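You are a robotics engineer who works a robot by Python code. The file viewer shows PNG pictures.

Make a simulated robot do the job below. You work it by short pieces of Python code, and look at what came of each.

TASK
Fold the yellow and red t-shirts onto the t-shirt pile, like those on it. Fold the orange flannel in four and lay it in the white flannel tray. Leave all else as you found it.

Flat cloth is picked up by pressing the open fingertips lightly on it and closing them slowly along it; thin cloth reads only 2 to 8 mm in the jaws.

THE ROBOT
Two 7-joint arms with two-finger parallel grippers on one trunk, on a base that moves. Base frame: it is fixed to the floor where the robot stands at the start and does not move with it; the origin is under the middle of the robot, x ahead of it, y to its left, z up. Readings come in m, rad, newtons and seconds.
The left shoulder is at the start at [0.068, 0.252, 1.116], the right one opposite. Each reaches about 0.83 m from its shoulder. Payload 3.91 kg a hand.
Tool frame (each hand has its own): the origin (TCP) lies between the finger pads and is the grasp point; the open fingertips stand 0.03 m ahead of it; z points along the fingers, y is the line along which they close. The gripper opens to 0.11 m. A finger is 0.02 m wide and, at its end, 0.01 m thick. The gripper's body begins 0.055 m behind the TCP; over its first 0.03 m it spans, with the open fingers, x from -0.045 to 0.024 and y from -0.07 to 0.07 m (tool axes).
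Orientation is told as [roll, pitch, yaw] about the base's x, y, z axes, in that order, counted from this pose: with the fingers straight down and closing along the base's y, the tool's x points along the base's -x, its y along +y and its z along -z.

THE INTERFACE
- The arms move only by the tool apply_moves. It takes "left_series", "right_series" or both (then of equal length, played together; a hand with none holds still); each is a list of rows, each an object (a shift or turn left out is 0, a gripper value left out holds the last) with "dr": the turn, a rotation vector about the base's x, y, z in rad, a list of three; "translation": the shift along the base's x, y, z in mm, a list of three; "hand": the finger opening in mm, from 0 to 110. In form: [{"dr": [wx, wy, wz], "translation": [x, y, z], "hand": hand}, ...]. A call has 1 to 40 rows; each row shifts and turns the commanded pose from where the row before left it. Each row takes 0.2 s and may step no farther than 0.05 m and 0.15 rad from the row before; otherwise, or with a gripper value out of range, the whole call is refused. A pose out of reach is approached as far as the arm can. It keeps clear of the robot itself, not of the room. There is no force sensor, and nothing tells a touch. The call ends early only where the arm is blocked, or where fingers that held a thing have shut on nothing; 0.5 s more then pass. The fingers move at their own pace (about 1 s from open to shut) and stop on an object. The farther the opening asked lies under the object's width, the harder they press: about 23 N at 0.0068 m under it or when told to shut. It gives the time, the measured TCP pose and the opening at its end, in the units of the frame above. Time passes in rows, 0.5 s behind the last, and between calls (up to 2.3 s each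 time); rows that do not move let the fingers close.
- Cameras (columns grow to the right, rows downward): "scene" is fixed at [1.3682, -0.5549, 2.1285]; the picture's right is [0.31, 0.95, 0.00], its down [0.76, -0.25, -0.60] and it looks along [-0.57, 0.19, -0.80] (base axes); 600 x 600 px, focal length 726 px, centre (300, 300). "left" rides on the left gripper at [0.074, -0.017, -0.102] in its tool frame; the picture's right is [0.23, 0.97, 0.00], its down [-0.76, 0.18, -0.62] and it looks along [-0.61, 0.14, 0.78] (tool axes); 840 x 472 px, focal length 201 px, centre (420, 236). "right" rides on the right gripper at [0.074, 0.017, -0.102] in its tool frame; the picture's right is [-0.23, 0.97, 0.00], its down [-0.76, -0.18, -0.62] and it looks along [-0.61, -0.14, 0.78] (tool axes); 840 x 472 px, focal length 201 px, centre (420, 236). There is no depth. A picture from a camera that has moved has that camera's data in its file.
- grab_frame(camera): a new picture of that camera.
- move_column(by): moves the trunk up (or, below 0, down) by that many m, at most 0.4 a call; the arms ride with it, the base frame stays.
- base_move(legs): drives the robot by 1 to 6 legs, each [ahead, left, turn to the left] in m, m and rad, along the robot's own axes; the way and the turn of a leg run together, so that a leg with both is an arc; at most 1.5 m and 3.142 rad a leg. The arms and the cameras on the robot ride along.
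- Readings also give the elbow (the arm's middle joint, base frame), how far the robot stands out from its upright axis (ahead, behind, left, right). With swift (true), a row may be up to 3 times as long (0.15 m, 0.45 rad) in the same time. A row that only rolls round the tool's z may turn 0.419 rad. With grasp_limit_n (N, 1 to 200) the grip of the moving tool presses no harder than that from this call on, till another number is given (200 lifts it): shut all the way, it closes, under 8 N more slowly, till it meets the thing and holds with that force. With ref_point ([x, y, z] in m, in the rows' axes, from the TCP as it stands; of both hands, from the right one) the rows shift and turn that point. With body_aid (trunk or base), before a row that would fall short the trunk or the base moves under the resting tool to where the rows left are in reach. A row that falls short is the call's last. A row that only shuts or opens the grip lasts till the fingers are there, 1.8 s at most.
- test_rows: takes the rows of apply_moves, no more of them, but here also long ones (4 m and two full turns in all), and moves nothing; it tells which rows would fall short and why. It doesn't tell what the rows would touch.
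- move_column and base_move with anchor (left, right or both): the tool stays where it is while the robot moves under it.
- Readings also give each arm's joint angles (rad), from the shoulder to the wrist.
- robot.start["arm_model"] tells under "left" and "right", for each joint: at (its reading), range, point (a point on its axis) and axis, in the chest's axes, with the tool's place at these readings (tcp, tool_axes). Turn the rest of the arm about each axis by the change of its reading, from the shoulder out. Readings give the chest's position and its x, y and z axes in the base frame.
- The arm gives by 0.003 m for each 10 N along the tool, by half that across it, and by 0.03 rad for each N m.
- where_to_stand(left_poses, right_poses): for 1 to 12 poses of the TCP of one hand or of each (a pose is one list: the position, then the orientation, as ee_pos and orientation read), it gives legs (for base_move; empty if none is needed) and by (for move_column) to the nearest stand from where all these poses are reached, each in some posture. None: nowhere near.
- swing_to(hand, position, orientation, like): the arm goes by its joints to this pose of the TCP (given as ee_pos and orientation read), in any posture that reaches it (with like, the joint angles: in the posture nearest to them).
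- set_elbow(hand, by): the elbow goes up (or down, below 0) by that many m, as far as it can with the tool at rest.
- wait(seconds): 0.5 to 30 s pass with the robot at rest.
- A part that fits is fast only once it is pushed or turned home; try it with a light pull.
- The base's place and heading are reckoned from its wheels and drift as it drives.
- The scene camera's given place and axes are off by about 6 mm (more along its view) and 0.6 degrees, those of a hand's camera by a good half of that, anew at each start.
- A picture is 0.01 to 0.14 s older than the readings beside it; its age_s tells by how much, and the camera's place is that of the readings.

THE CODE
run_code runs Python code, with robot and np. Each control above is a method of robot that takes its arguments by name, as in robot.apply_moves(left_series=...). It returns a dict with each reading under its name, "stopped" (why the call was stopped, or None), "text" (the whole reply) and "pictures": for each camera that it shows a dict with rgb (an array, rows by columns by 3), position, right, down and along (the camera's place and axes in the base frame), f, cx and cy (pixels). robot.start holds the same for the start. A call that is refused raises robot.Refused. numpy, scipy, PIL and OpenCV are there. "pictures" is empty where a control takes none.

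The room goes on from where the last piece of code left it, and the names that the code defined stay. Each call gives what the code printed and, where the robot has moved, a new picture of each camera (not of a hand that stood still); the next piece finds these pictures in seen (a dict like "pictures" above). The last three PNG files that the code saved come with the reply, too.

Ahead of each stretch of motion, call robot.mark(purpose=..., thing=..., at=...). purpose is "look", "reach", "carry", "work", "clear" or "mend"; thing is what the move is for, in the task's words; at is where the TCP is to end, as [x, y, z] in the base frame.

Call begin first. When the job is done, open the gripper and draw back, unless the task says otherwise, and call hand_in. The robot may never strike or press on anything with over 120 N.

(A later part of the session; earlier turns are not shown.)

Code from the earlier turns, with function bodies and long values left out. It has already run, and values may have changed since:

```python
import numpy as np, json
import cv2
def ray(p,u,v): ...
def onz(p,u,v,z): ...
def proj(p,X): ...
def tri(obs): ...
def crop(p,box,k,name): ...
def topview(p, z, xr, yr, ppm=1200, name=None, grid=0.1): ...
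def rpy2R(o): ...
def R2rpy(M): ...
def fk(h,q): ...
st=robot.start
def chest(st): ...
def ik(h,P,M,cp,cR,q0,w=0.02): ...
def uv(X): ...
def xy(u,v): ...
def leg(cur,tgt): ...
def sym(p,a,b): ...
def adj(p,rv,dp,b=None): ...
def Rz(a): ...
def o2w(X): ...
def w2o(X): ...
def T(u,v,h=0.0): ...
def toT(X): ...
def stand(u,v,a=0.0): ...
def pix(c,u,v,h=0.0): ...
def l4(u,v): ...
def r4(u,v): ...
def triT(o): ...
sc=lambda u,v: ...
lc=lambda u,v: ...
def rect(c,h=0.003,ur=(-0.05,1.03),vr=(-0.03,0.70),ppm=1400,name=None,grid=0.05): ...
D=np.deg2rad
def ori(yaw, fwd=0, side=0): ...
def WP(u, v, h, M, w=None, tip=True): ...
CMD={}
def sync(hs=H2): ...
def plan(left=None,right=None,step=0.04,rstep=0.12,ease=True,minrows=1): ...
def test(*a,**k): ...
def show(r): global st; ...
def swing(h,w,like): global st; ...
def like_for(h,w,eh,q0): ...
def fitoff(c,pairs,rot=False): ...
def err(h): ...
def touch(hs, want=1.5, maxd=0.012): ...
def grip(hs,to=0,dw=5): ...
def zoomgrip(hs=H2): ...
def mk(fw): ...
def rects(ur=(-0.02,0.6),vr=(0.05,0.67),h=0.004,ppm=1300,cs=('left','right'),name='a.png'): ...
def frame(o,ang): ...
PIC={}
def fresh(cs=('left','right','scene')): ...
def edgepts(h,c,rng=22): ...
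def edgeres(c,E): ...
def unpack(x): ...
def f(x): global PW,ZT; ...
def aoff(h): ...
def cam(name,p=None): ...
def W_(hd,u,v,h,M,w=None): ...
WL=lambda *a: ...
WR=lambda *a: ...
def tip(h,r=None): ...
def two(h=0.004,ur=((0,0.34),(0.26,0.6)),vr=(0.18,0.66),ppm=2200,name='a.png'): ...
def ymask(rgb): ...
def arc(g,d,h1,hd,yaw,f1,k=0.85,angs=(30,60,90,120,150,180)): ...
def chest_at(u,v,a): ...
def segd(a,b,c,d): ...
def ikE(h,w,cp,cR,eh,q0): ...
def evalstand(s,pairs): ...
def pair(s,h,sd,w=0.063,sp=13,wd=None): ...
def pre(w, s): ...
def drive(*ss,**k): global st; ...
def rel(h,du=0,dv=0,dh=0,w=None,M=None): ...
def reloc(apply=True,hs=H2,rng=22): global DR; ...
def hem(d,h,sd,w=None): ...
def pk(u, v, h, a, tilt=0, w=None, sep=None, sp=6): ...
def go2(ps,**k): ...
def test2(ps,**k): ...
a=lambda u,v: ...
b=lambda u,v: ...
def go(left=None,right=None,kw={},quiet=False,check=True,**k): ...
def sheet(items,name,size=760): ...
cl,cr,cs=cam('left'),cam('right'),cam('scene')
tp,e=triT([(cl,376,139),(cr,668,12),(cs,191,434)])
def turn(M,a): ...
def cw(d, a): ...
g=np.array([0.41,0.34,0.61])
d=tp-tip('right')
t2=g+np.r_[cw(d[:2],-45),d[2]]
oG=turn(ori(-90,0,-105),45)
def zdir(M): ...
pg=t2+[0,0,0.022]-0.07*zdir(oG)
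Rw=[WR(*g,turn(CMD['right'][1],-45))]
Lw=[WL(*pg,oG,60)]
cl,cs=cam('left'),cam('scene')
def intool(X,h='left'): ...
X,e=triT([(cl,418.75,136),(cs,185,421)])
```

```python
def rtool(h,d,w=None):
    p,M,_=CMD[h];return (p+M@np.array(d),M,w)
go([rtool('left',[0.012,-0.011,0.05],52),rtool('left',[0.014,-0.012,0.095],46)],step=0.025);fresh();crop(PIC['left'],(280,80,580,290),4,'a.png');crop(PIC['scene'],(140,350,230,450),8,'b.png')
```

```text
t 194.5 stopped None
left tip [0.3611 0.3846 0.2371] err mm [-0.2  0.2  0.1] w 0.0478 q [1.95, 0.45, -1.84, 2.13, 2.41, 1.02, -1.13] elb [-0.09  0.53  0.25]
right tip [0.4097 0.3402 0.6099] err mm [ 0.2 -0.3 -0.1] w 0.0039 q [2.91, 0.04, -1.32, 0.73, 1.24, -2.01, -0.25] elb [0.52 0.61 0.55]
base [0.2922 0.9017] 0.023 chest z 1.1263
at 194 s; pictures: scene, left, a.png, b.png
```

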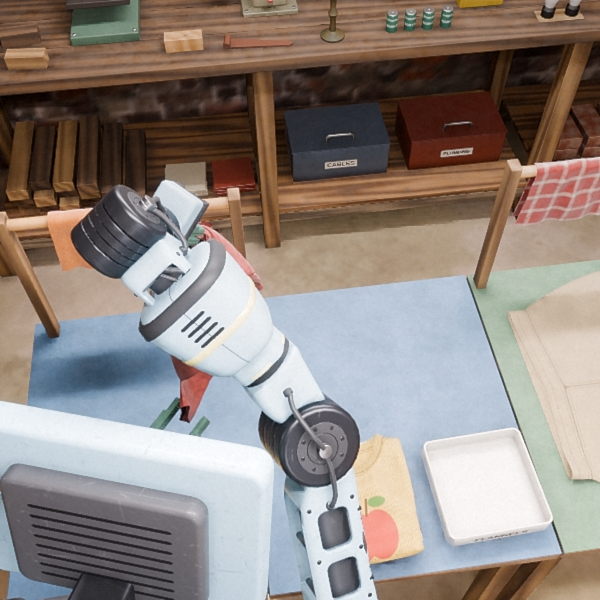

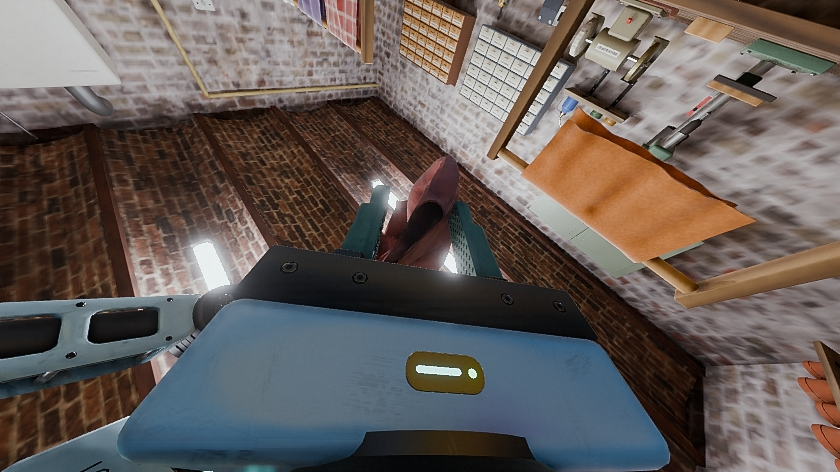

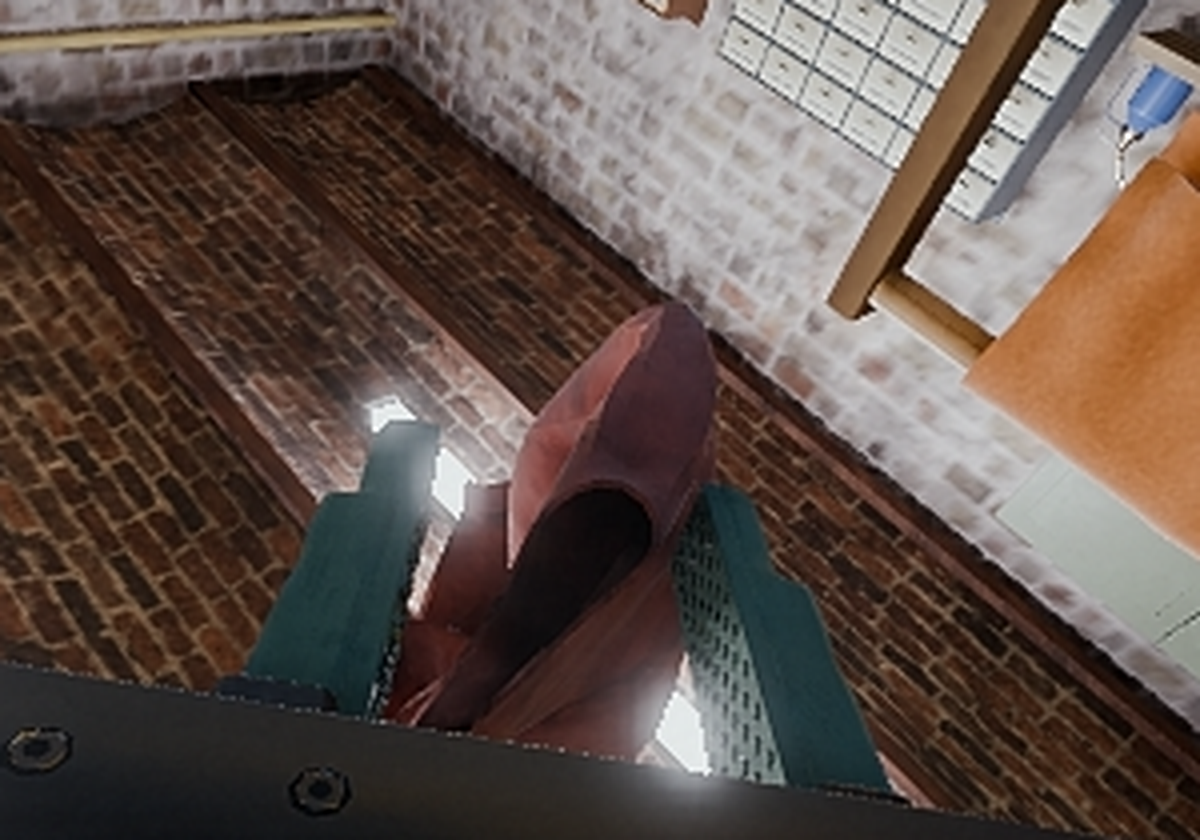

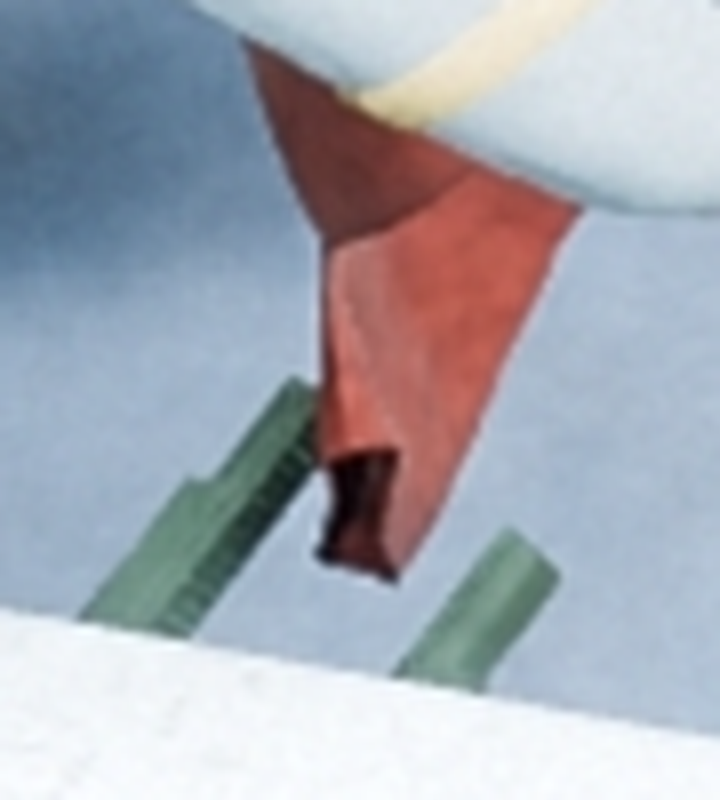

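```python
cl2,cs2=cam('left'),cam('scene')
X,e=triT([(cl2,280+600/4,80+490/4),(cs2,140+358/8,350+570/8),(cl,280+553/4,80+222/4)]);print(X,e,intool(X))
robot.mark(purpose='work',thing='red t-shirt',at=CMD['left'][0].tolist())
if 0.005<intool(X)[0]<0.035 and intool(X)[2]<0.012: grip(['left'],dw=12);zoomgrip(('left',))
```

```text
[0.3426 0.3985 0.2132] [0.0021, 0.0031, 0.0011] [0.017  0.0032 0.0016]
t 200.6 stopped None
left tip [0.361  0.3855 0.2376] err mm [ 0.7 -0.1  0.6] w 0.003 q [1.95, 0.45, -1.84, 2.13, 2.42, 1.02, -1.13] elb [-0.09  0.53  0.25]
right tip [0.4097 0.3402 0.6099] err mm [ 0.2 -0.3 -0.1] w 0.0039 q [2.91, 0.04, -1.32, 0.73, 1.24, -2.01, -0.25] elb [0.52 0.61 0.55]
base [0.2922 0.9017] 0.023 chest z 1.1263
at 201 s; pictures: scene, left, g.png
```

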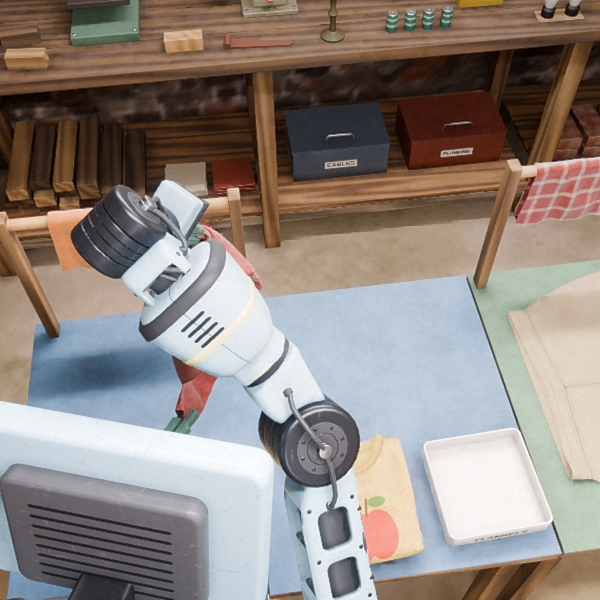

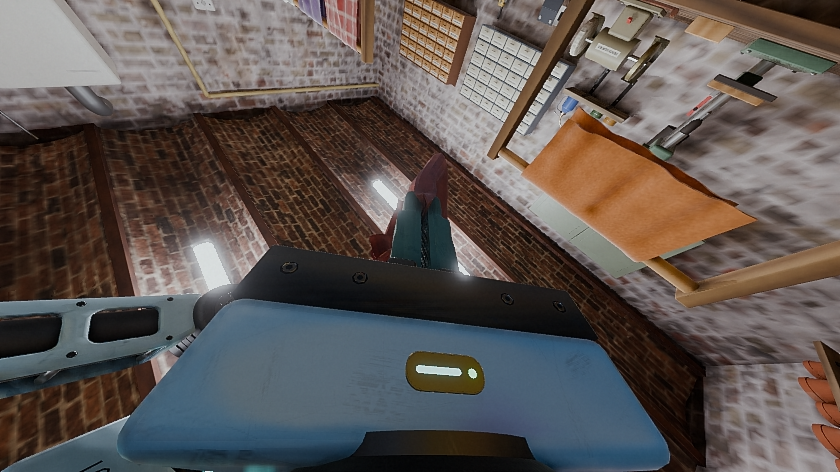

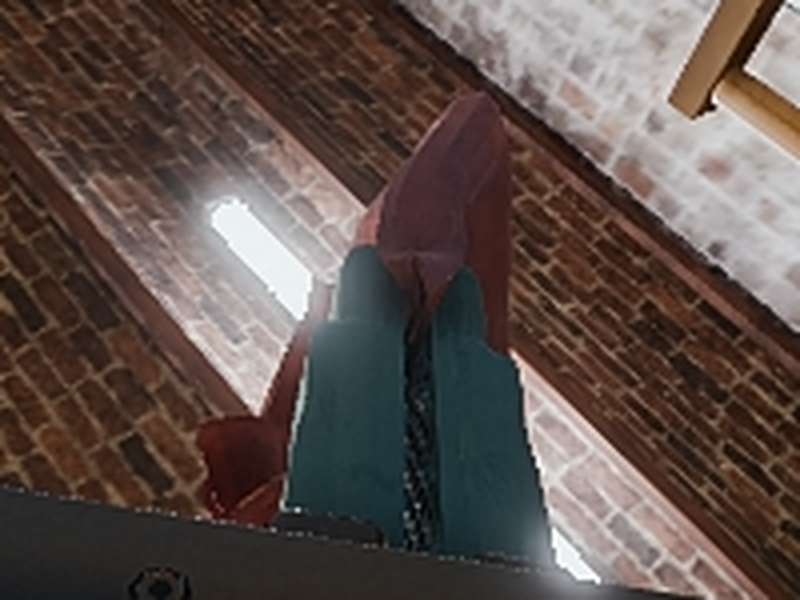

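```python
Lw=[WL(0.27,0.40,0.30,turn(ori(-90,0,-85),22)),WL(0.19,0.41,0.42,ori(-90,8,-60)),WL(0.17,0.42,0.55,ori(-90,15,-35))]
Rw=[WR(0.47,0.36,0.56,turn(ori(88,35,20),-25)),WR(0.50,0.39,0.47,ori(90,22,30)),WR(0.47,0.42,0.40,ori(90,10,40))]
test(Lw,Rw,step=0.03,rstep=0.1)
robot.mark(purpose='work',thing='red t-shirt',at=Lw[-1][0].tolist())
go(Lw,Rw,step=0.03,rstep=0.1);fresh()
```

```text
rows 18
every row is in reach
t 204.7 stopped None
left tip [0.1696 0.42   0.5503] err mm [-0.1 -0.4  0.3] w 0.003 q [2.79, 0.54, -1.29, 1.23, 2.2, -1.68, -0.55] elb [-0.12  0.62  0.5 ]
right tip [0.4696 0.4203 0.4004] err mm [ 0.2 -0.5  0.4] w 0.0037 q [2.19, 0.87, -0.86, 1.71, 2.04, -1.66, -0.48] elb [0.77 0.59 0.34]
base [0.2922 0.9017] 0.023 chest z 1.1263
at 205 s; pictures: scene, right, left
```

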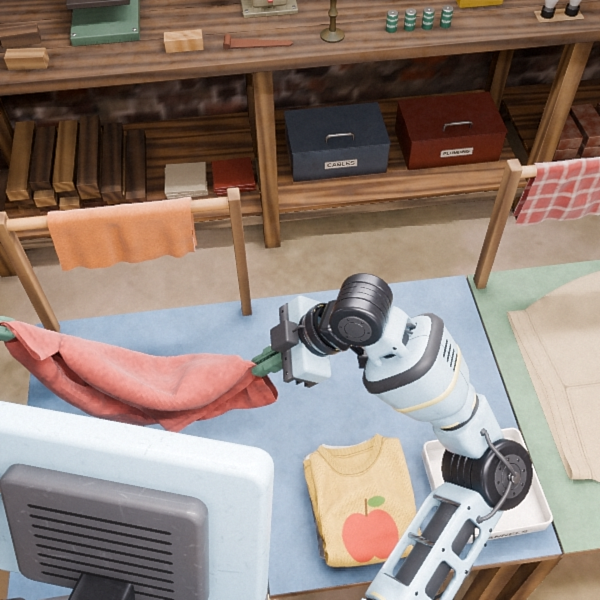

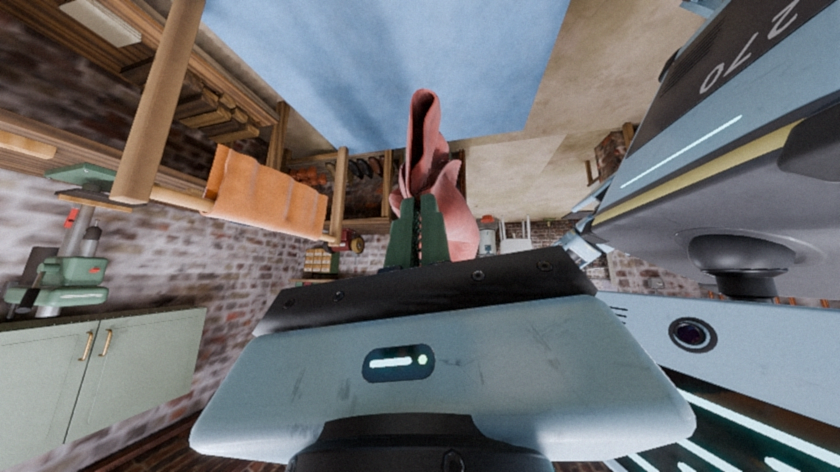

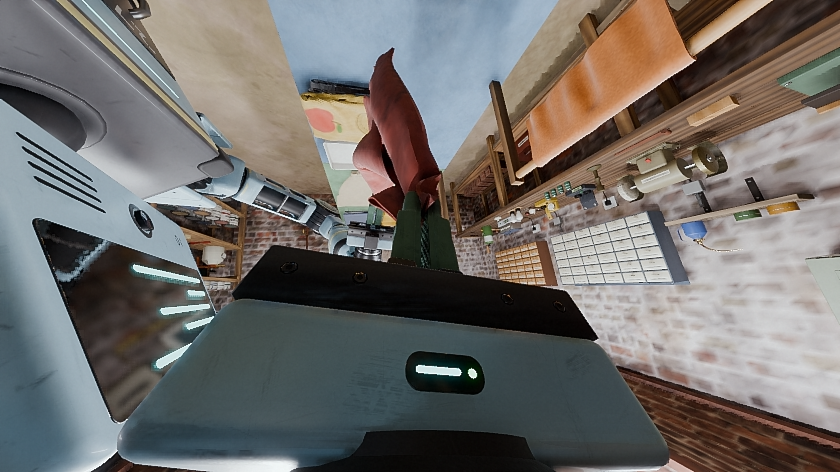

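```python
go([WL(0.20,0.42,0.57,ori(-90,15,-25))],[WR(0.37,0.42,0.29,ori(90,5,55))],step=0.03,quiet=True)
robot.mark(purpose='clear',thing='red t-shirt',at=WR(0.47,0.44,0.29,ori(90,5,70))[0].tolist())
go(None,[rel('right',w=50)],minrows=3,quiet=True)
go(None,[WR(0.48,0.44,0.29,ori(90,5,70),50)],step=0.035);fresh()
```

```text
t 210.4 stopped None
left tip [0.1997 0.4196 0.5703] err mm [-0.3 -0.4  0.2] w 0.003 q [2.88, 0.34, -1.35, 1.0, 2.15, -1.83, -0.6] elb [-0.05  0.62  0.54]
right tip [0.4797 0.4399 0.2902] err mm [-0.3 -0.3  0.2] w 0.0497 q [1.49, 1.19, -0.66, 1.95, 2.4, -1.11, -0.92] elb [0.84 0.69 0.24]
base [0.2922 0.9017] 0.023 chest z 1.1262
at 211 s; pictures: scene, right, left
```

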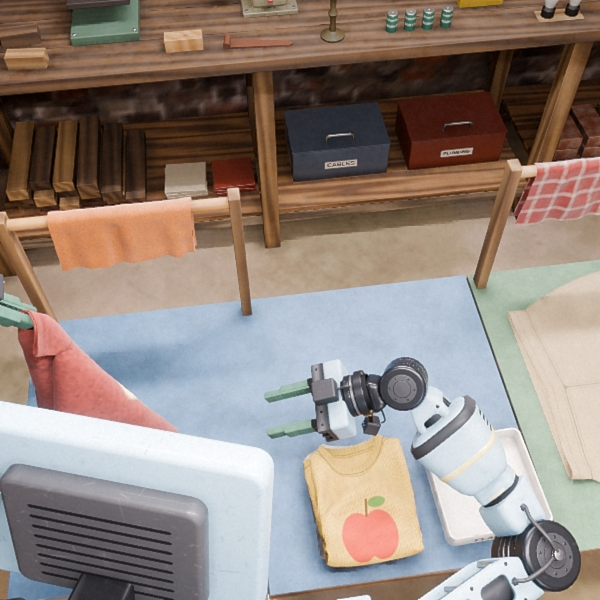

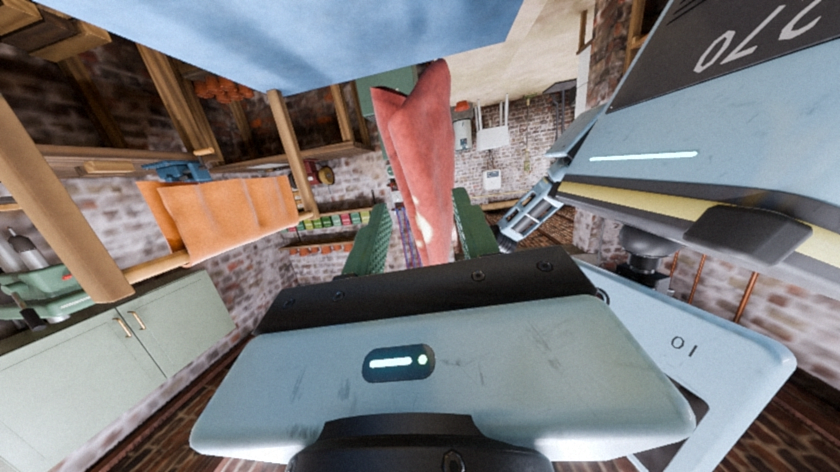

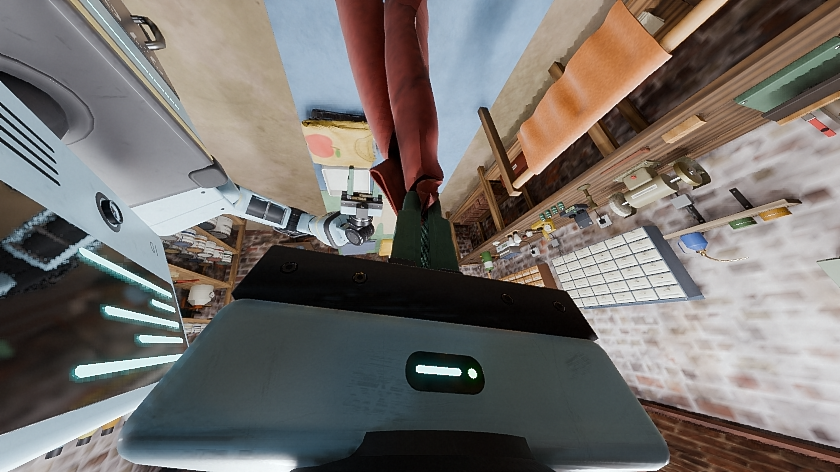

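```python
fresh();crop(PIC['right'],(330,40,510,280),5,'a.png');crop(PIC['left'],(310,0,490,230),5,'b.png');crop(PIC['scene'],(0,290,220,450),6,'c.png')
```

```text
at 213 s; pictures: a.png, b.png, c.png
```

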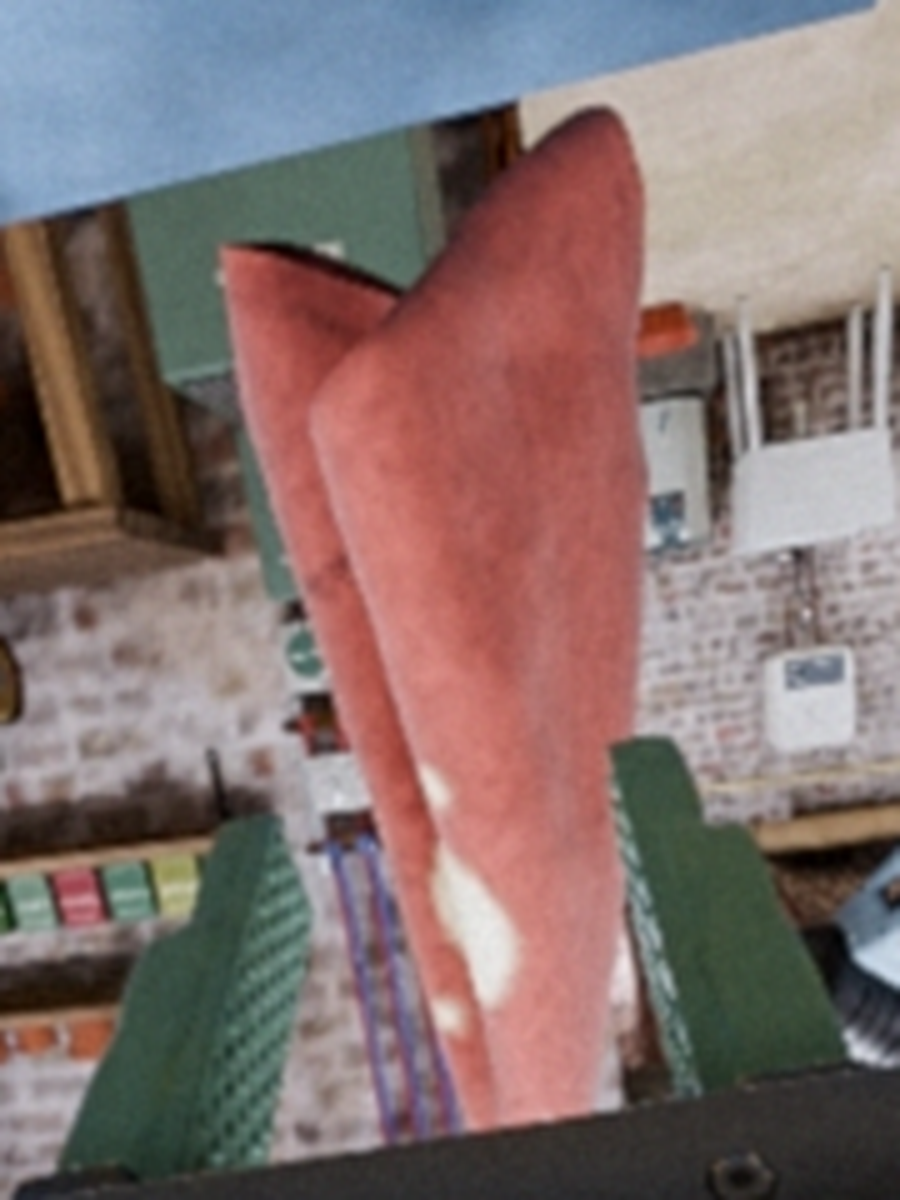

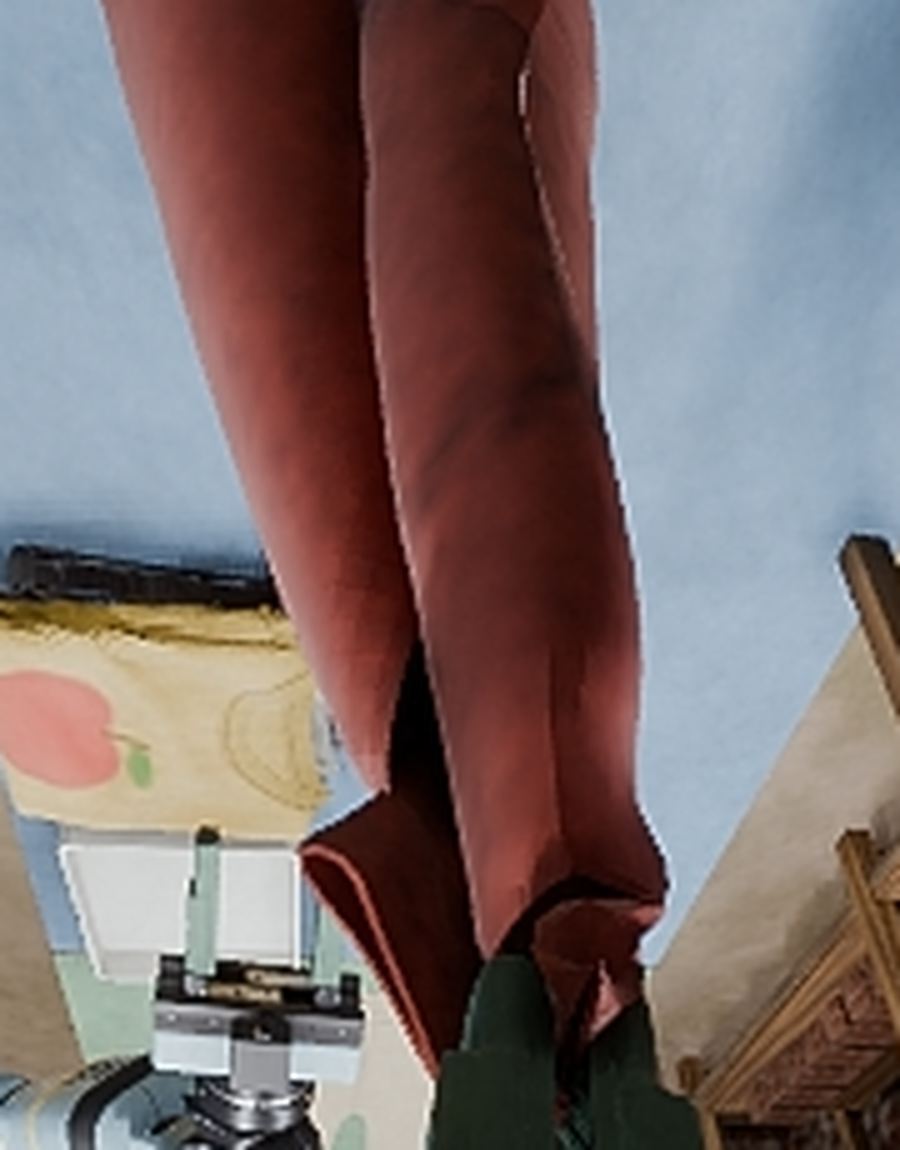

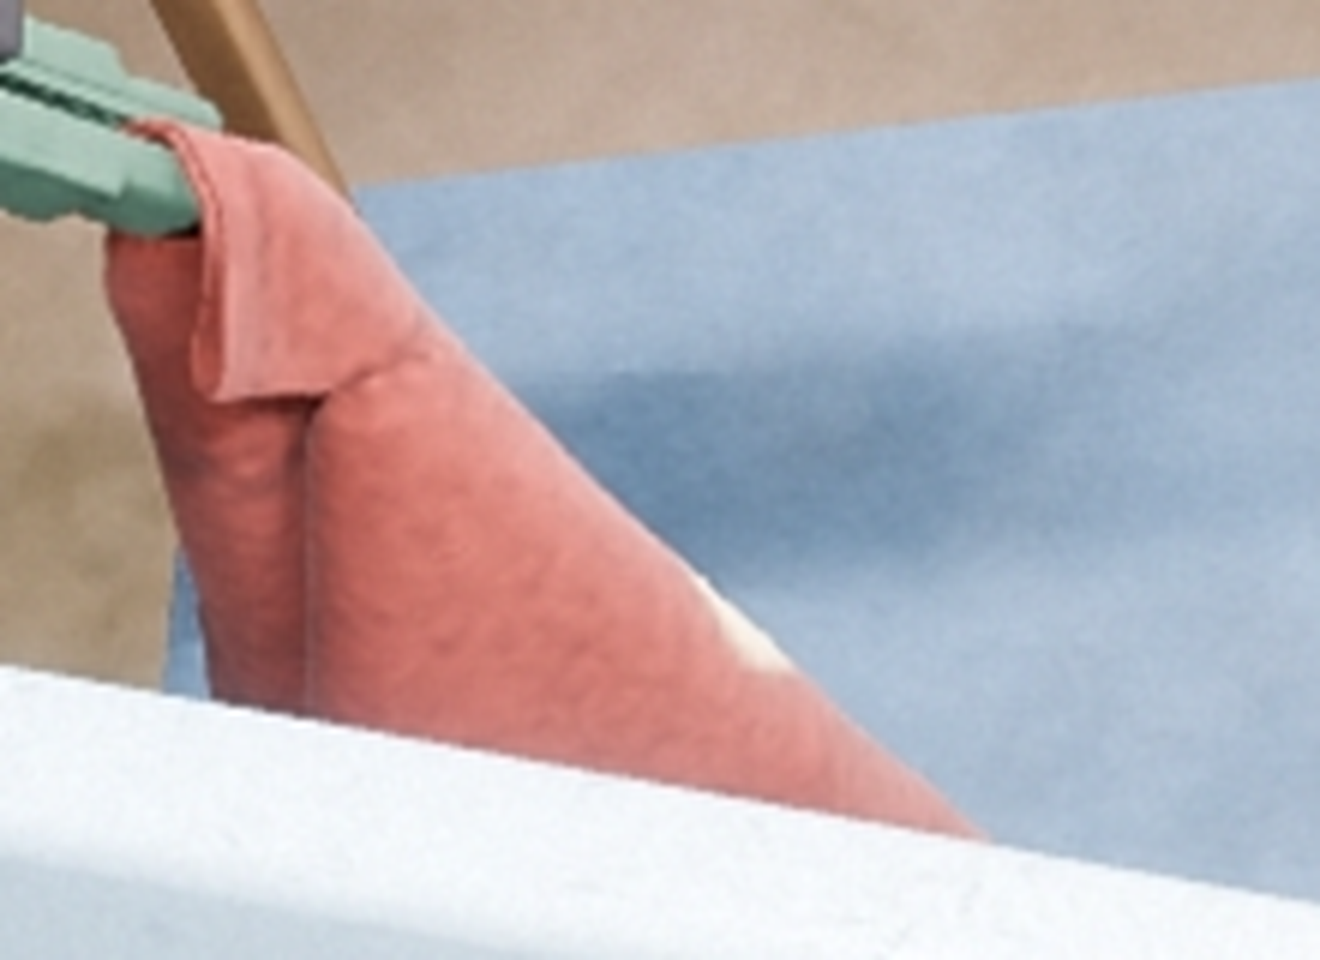

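```python
robot.mark(purpose='work',thing='red t-shirt',at=WL(0.22,0.38,0.58,ori(35,22,-15))[0].tolist())
go([WL(0.22,0.38,0.58,ori(35,22,-15))],None,step=0.025,rstep=0.12);fresh()
```

```text
t 217.4 stopped None
left tip [0.2196 0.3811 0.5806] err mm [ 1.1 -0.5  0.6] w 0.003 q [2.96, 0.13, -1.5, 0.72, 2.04, -1.85, 1.39] elb [0.02 0.63 0.56]
right tip [0.48   0.4399 0.2904] err mm [-0.2  0.   0.4] w 0.0497 q [1.5, 1.19, -0.66, 1.95, 2.4, -1.11, -0.92] elb [0.84 0.69 0.24]
base [0.2922 0.9017] 0.023 chest z 1.1255
at 218 s; pictures: scene, left
```

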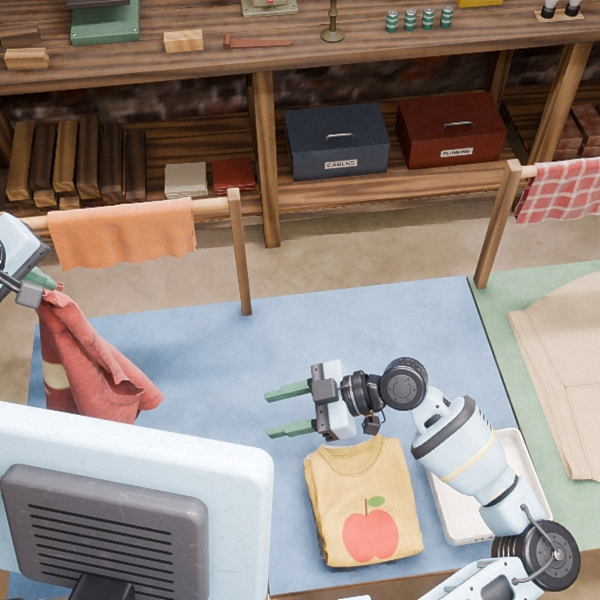

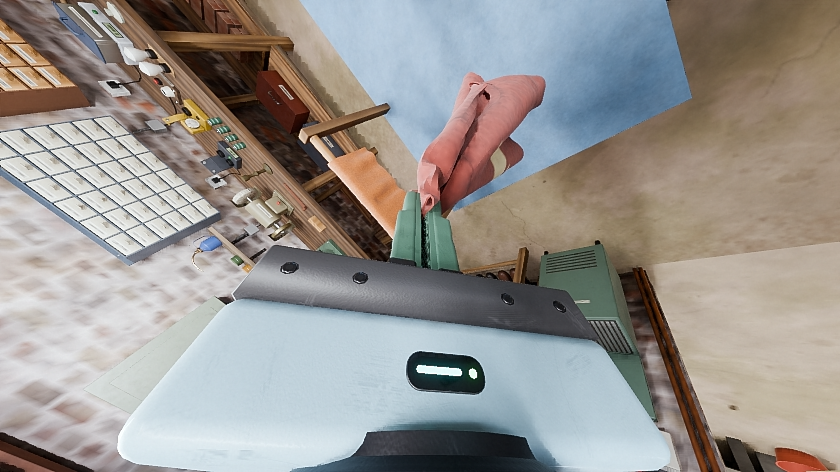

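```python
fresh();crop(PIC['right'],(300,20,540,280),4,'a.png');crop(PIC['left'],(400,50,580,230),5,'b.png');crop(PIC['scene'],(10,270,200,450),6,'c.png')
```

```text
at 221 s; pictures: a.png, b.png, c.png
```

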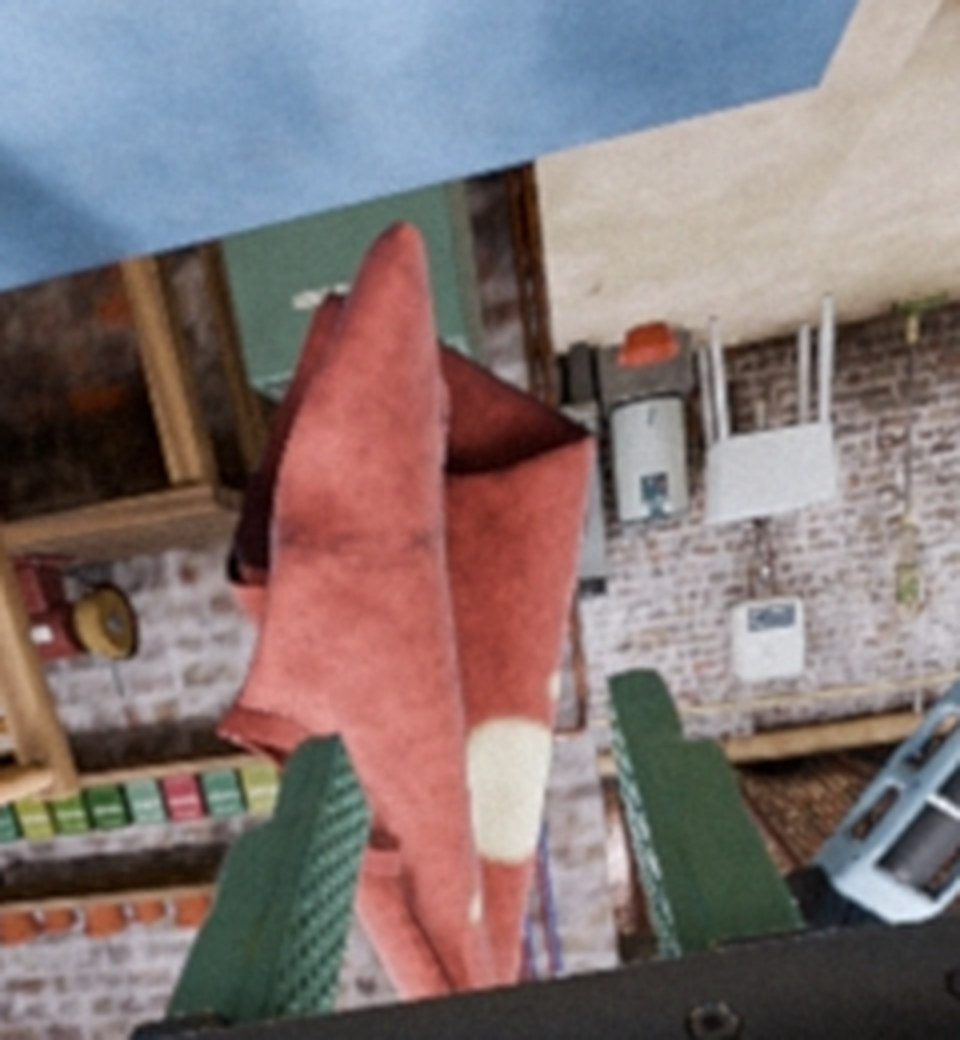

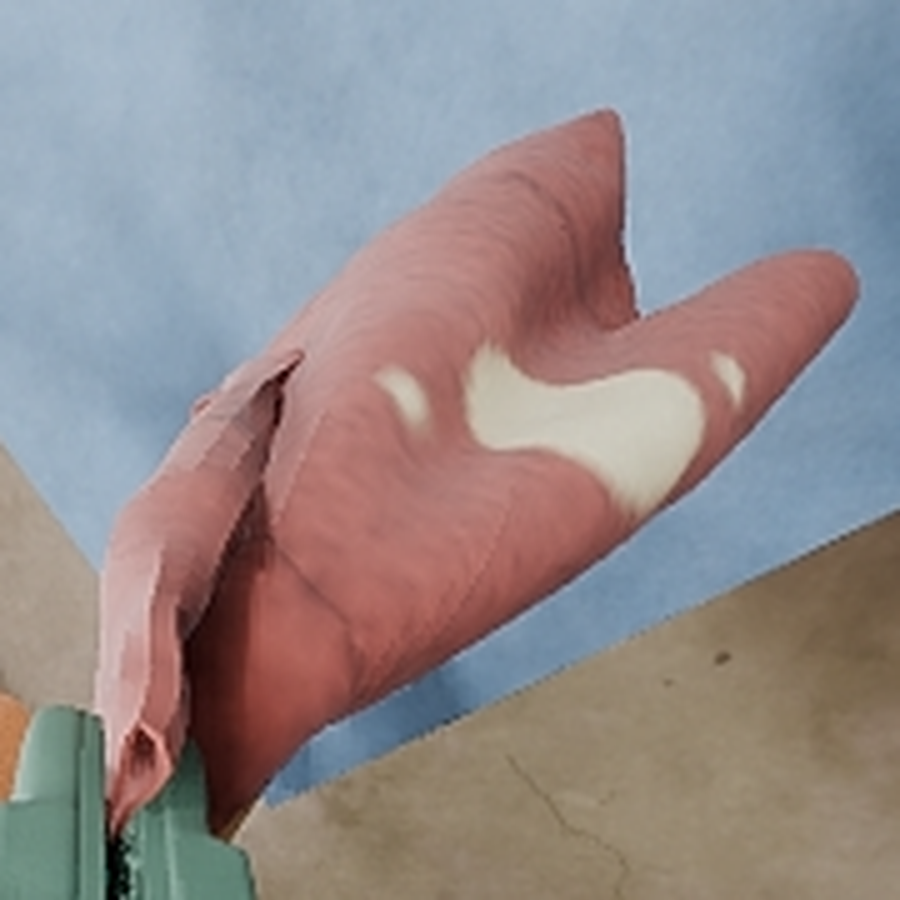

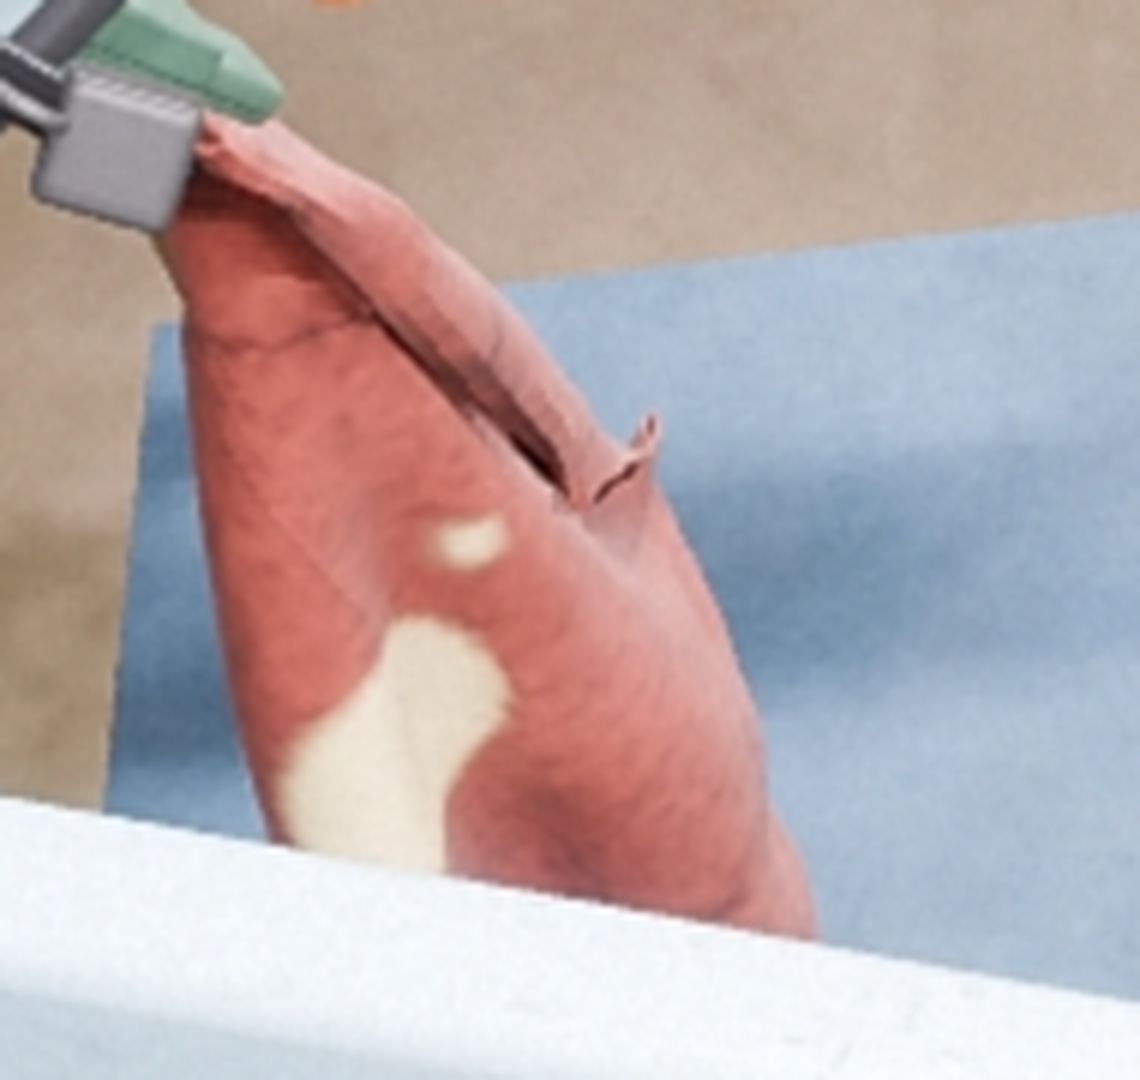

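```python
def settle(c='scene',maxn=8,dt=1.5):
    global st
    a=robot.grab_frame(camera=c)['pictures'][c]['rgb'].astype(float)
    for i in range(maxn):
        st=robot.wait(seconds=dt);b=robot.grab_frame(camera=c)['pictures'][c]['rgb'].astype(float)
        d=int((np.abs(cv2.GaussianBlur(a-b,(5,5),0)).max(-1)>25).sum());print(d,end=' ');a=b
        if d<40:break
settle(maxn=5,dt=1.3);fresh();crop(PIC['right'],(300,20,540,280),4,'a.png');crop(PIC['left'],(400,50,580,230),5,'b.png');crop(PIC['scene'],(10,270,200,450),6,'c.png')
```

```text
2305 1806 1144 665 191
at 230 s; pictures: scene, a.png, b.png, c.png
```

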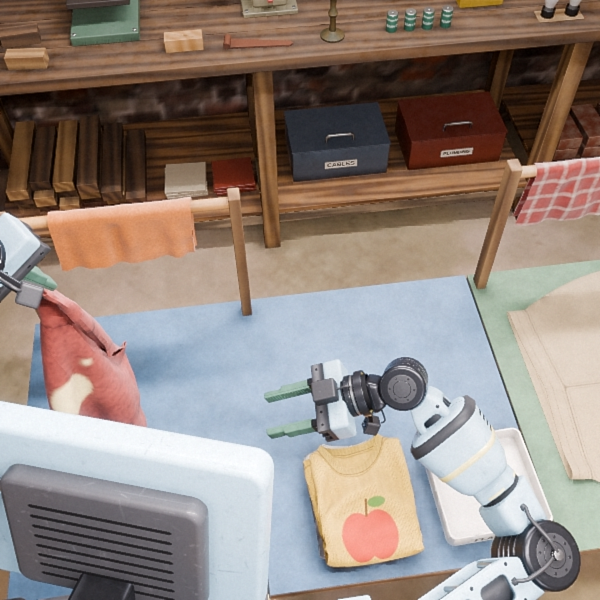

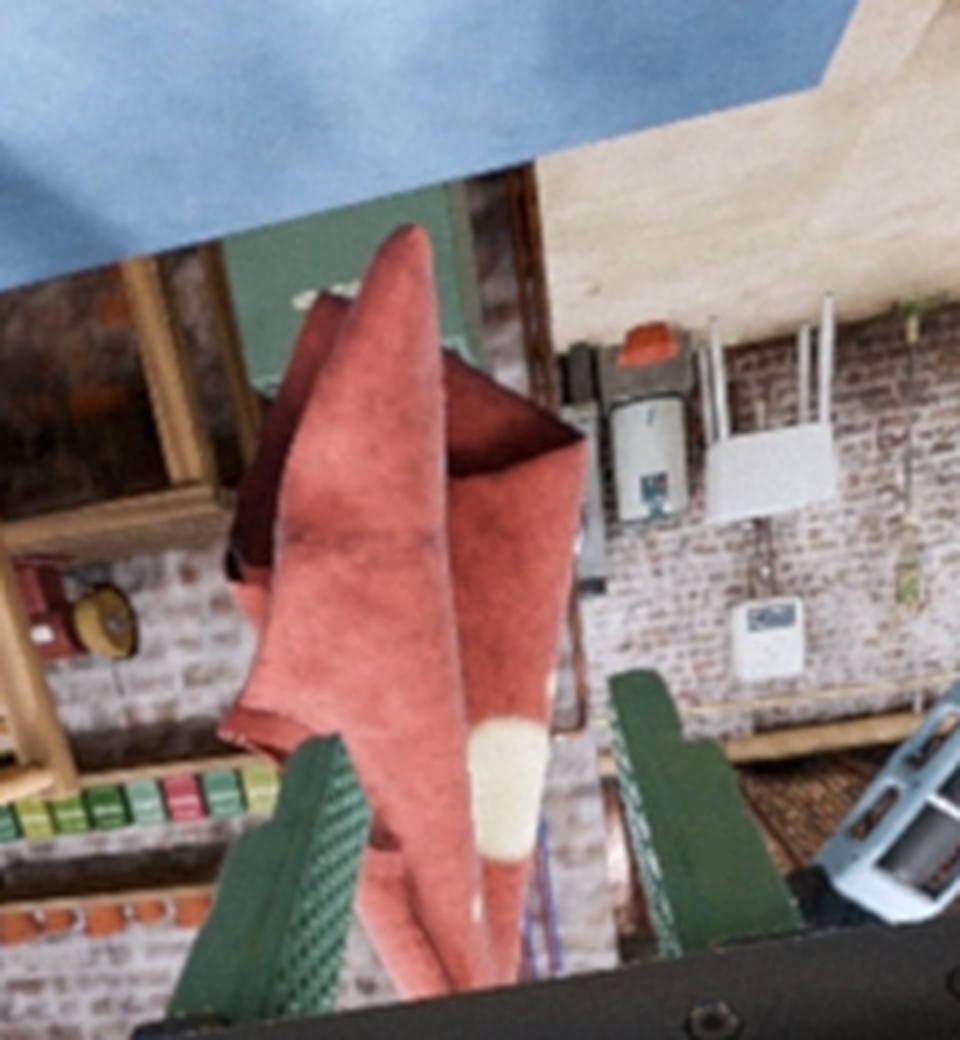

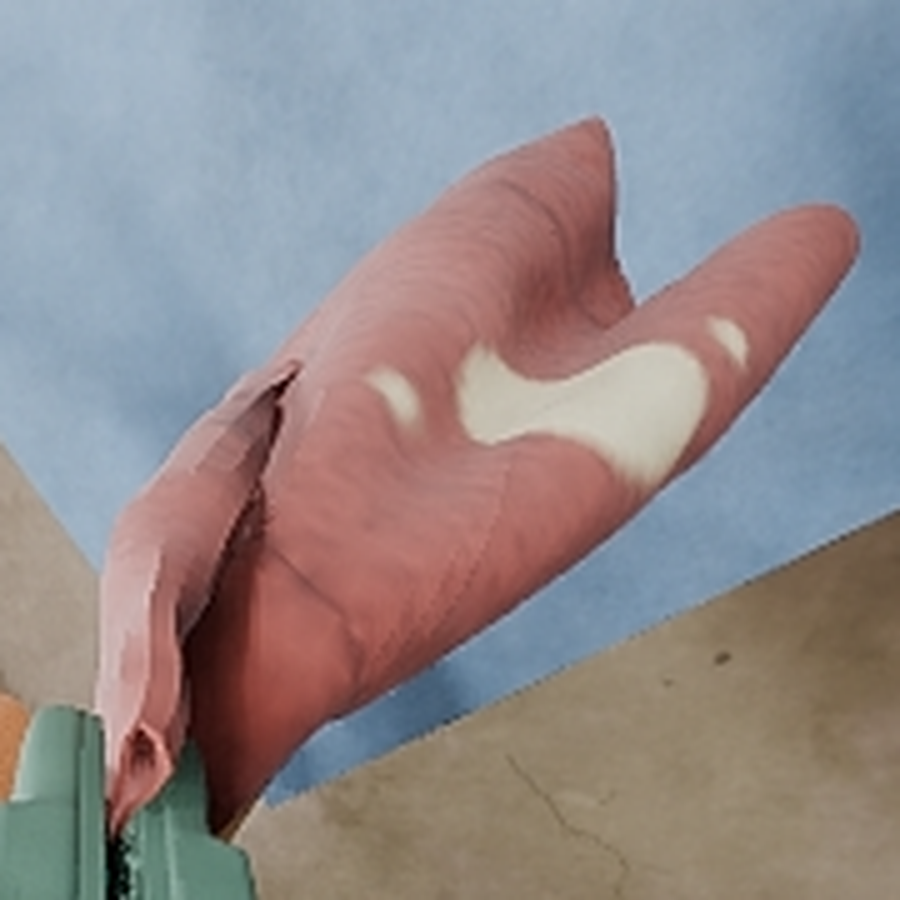

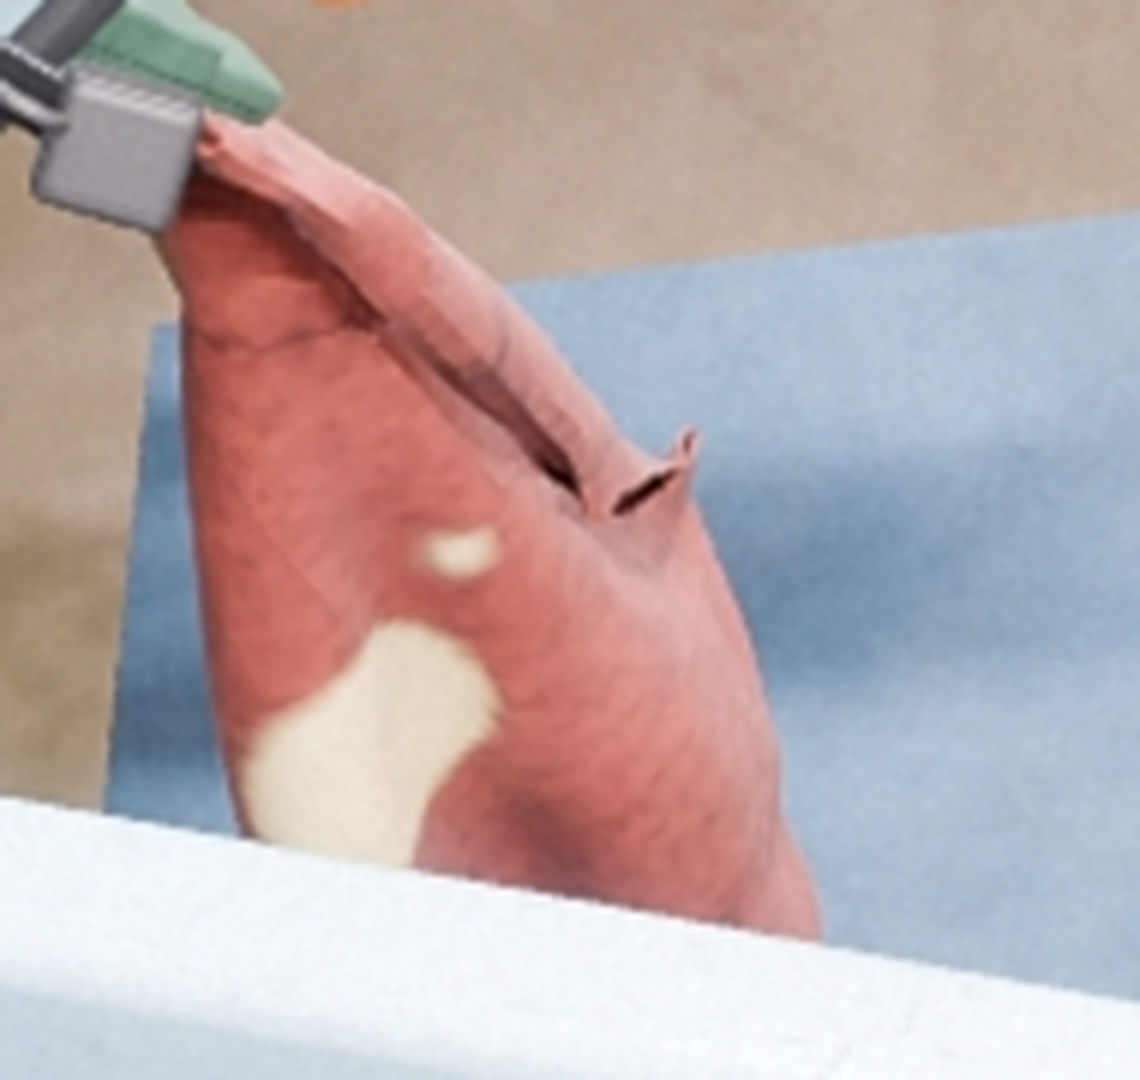

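```python
import inspect
fresh()
from PIL import Image
for n in ['scene','left','right']:
    im=Image.fromarray(PIC[n]['rgb']); im=im.resize((im.width*2,im.height*2),Image.LANCZOS); im.save(f'/tmp/{n}_now.png')
```

```text
at 230 s; pictures: scene_now.png, left_now.png, right_now.png
```

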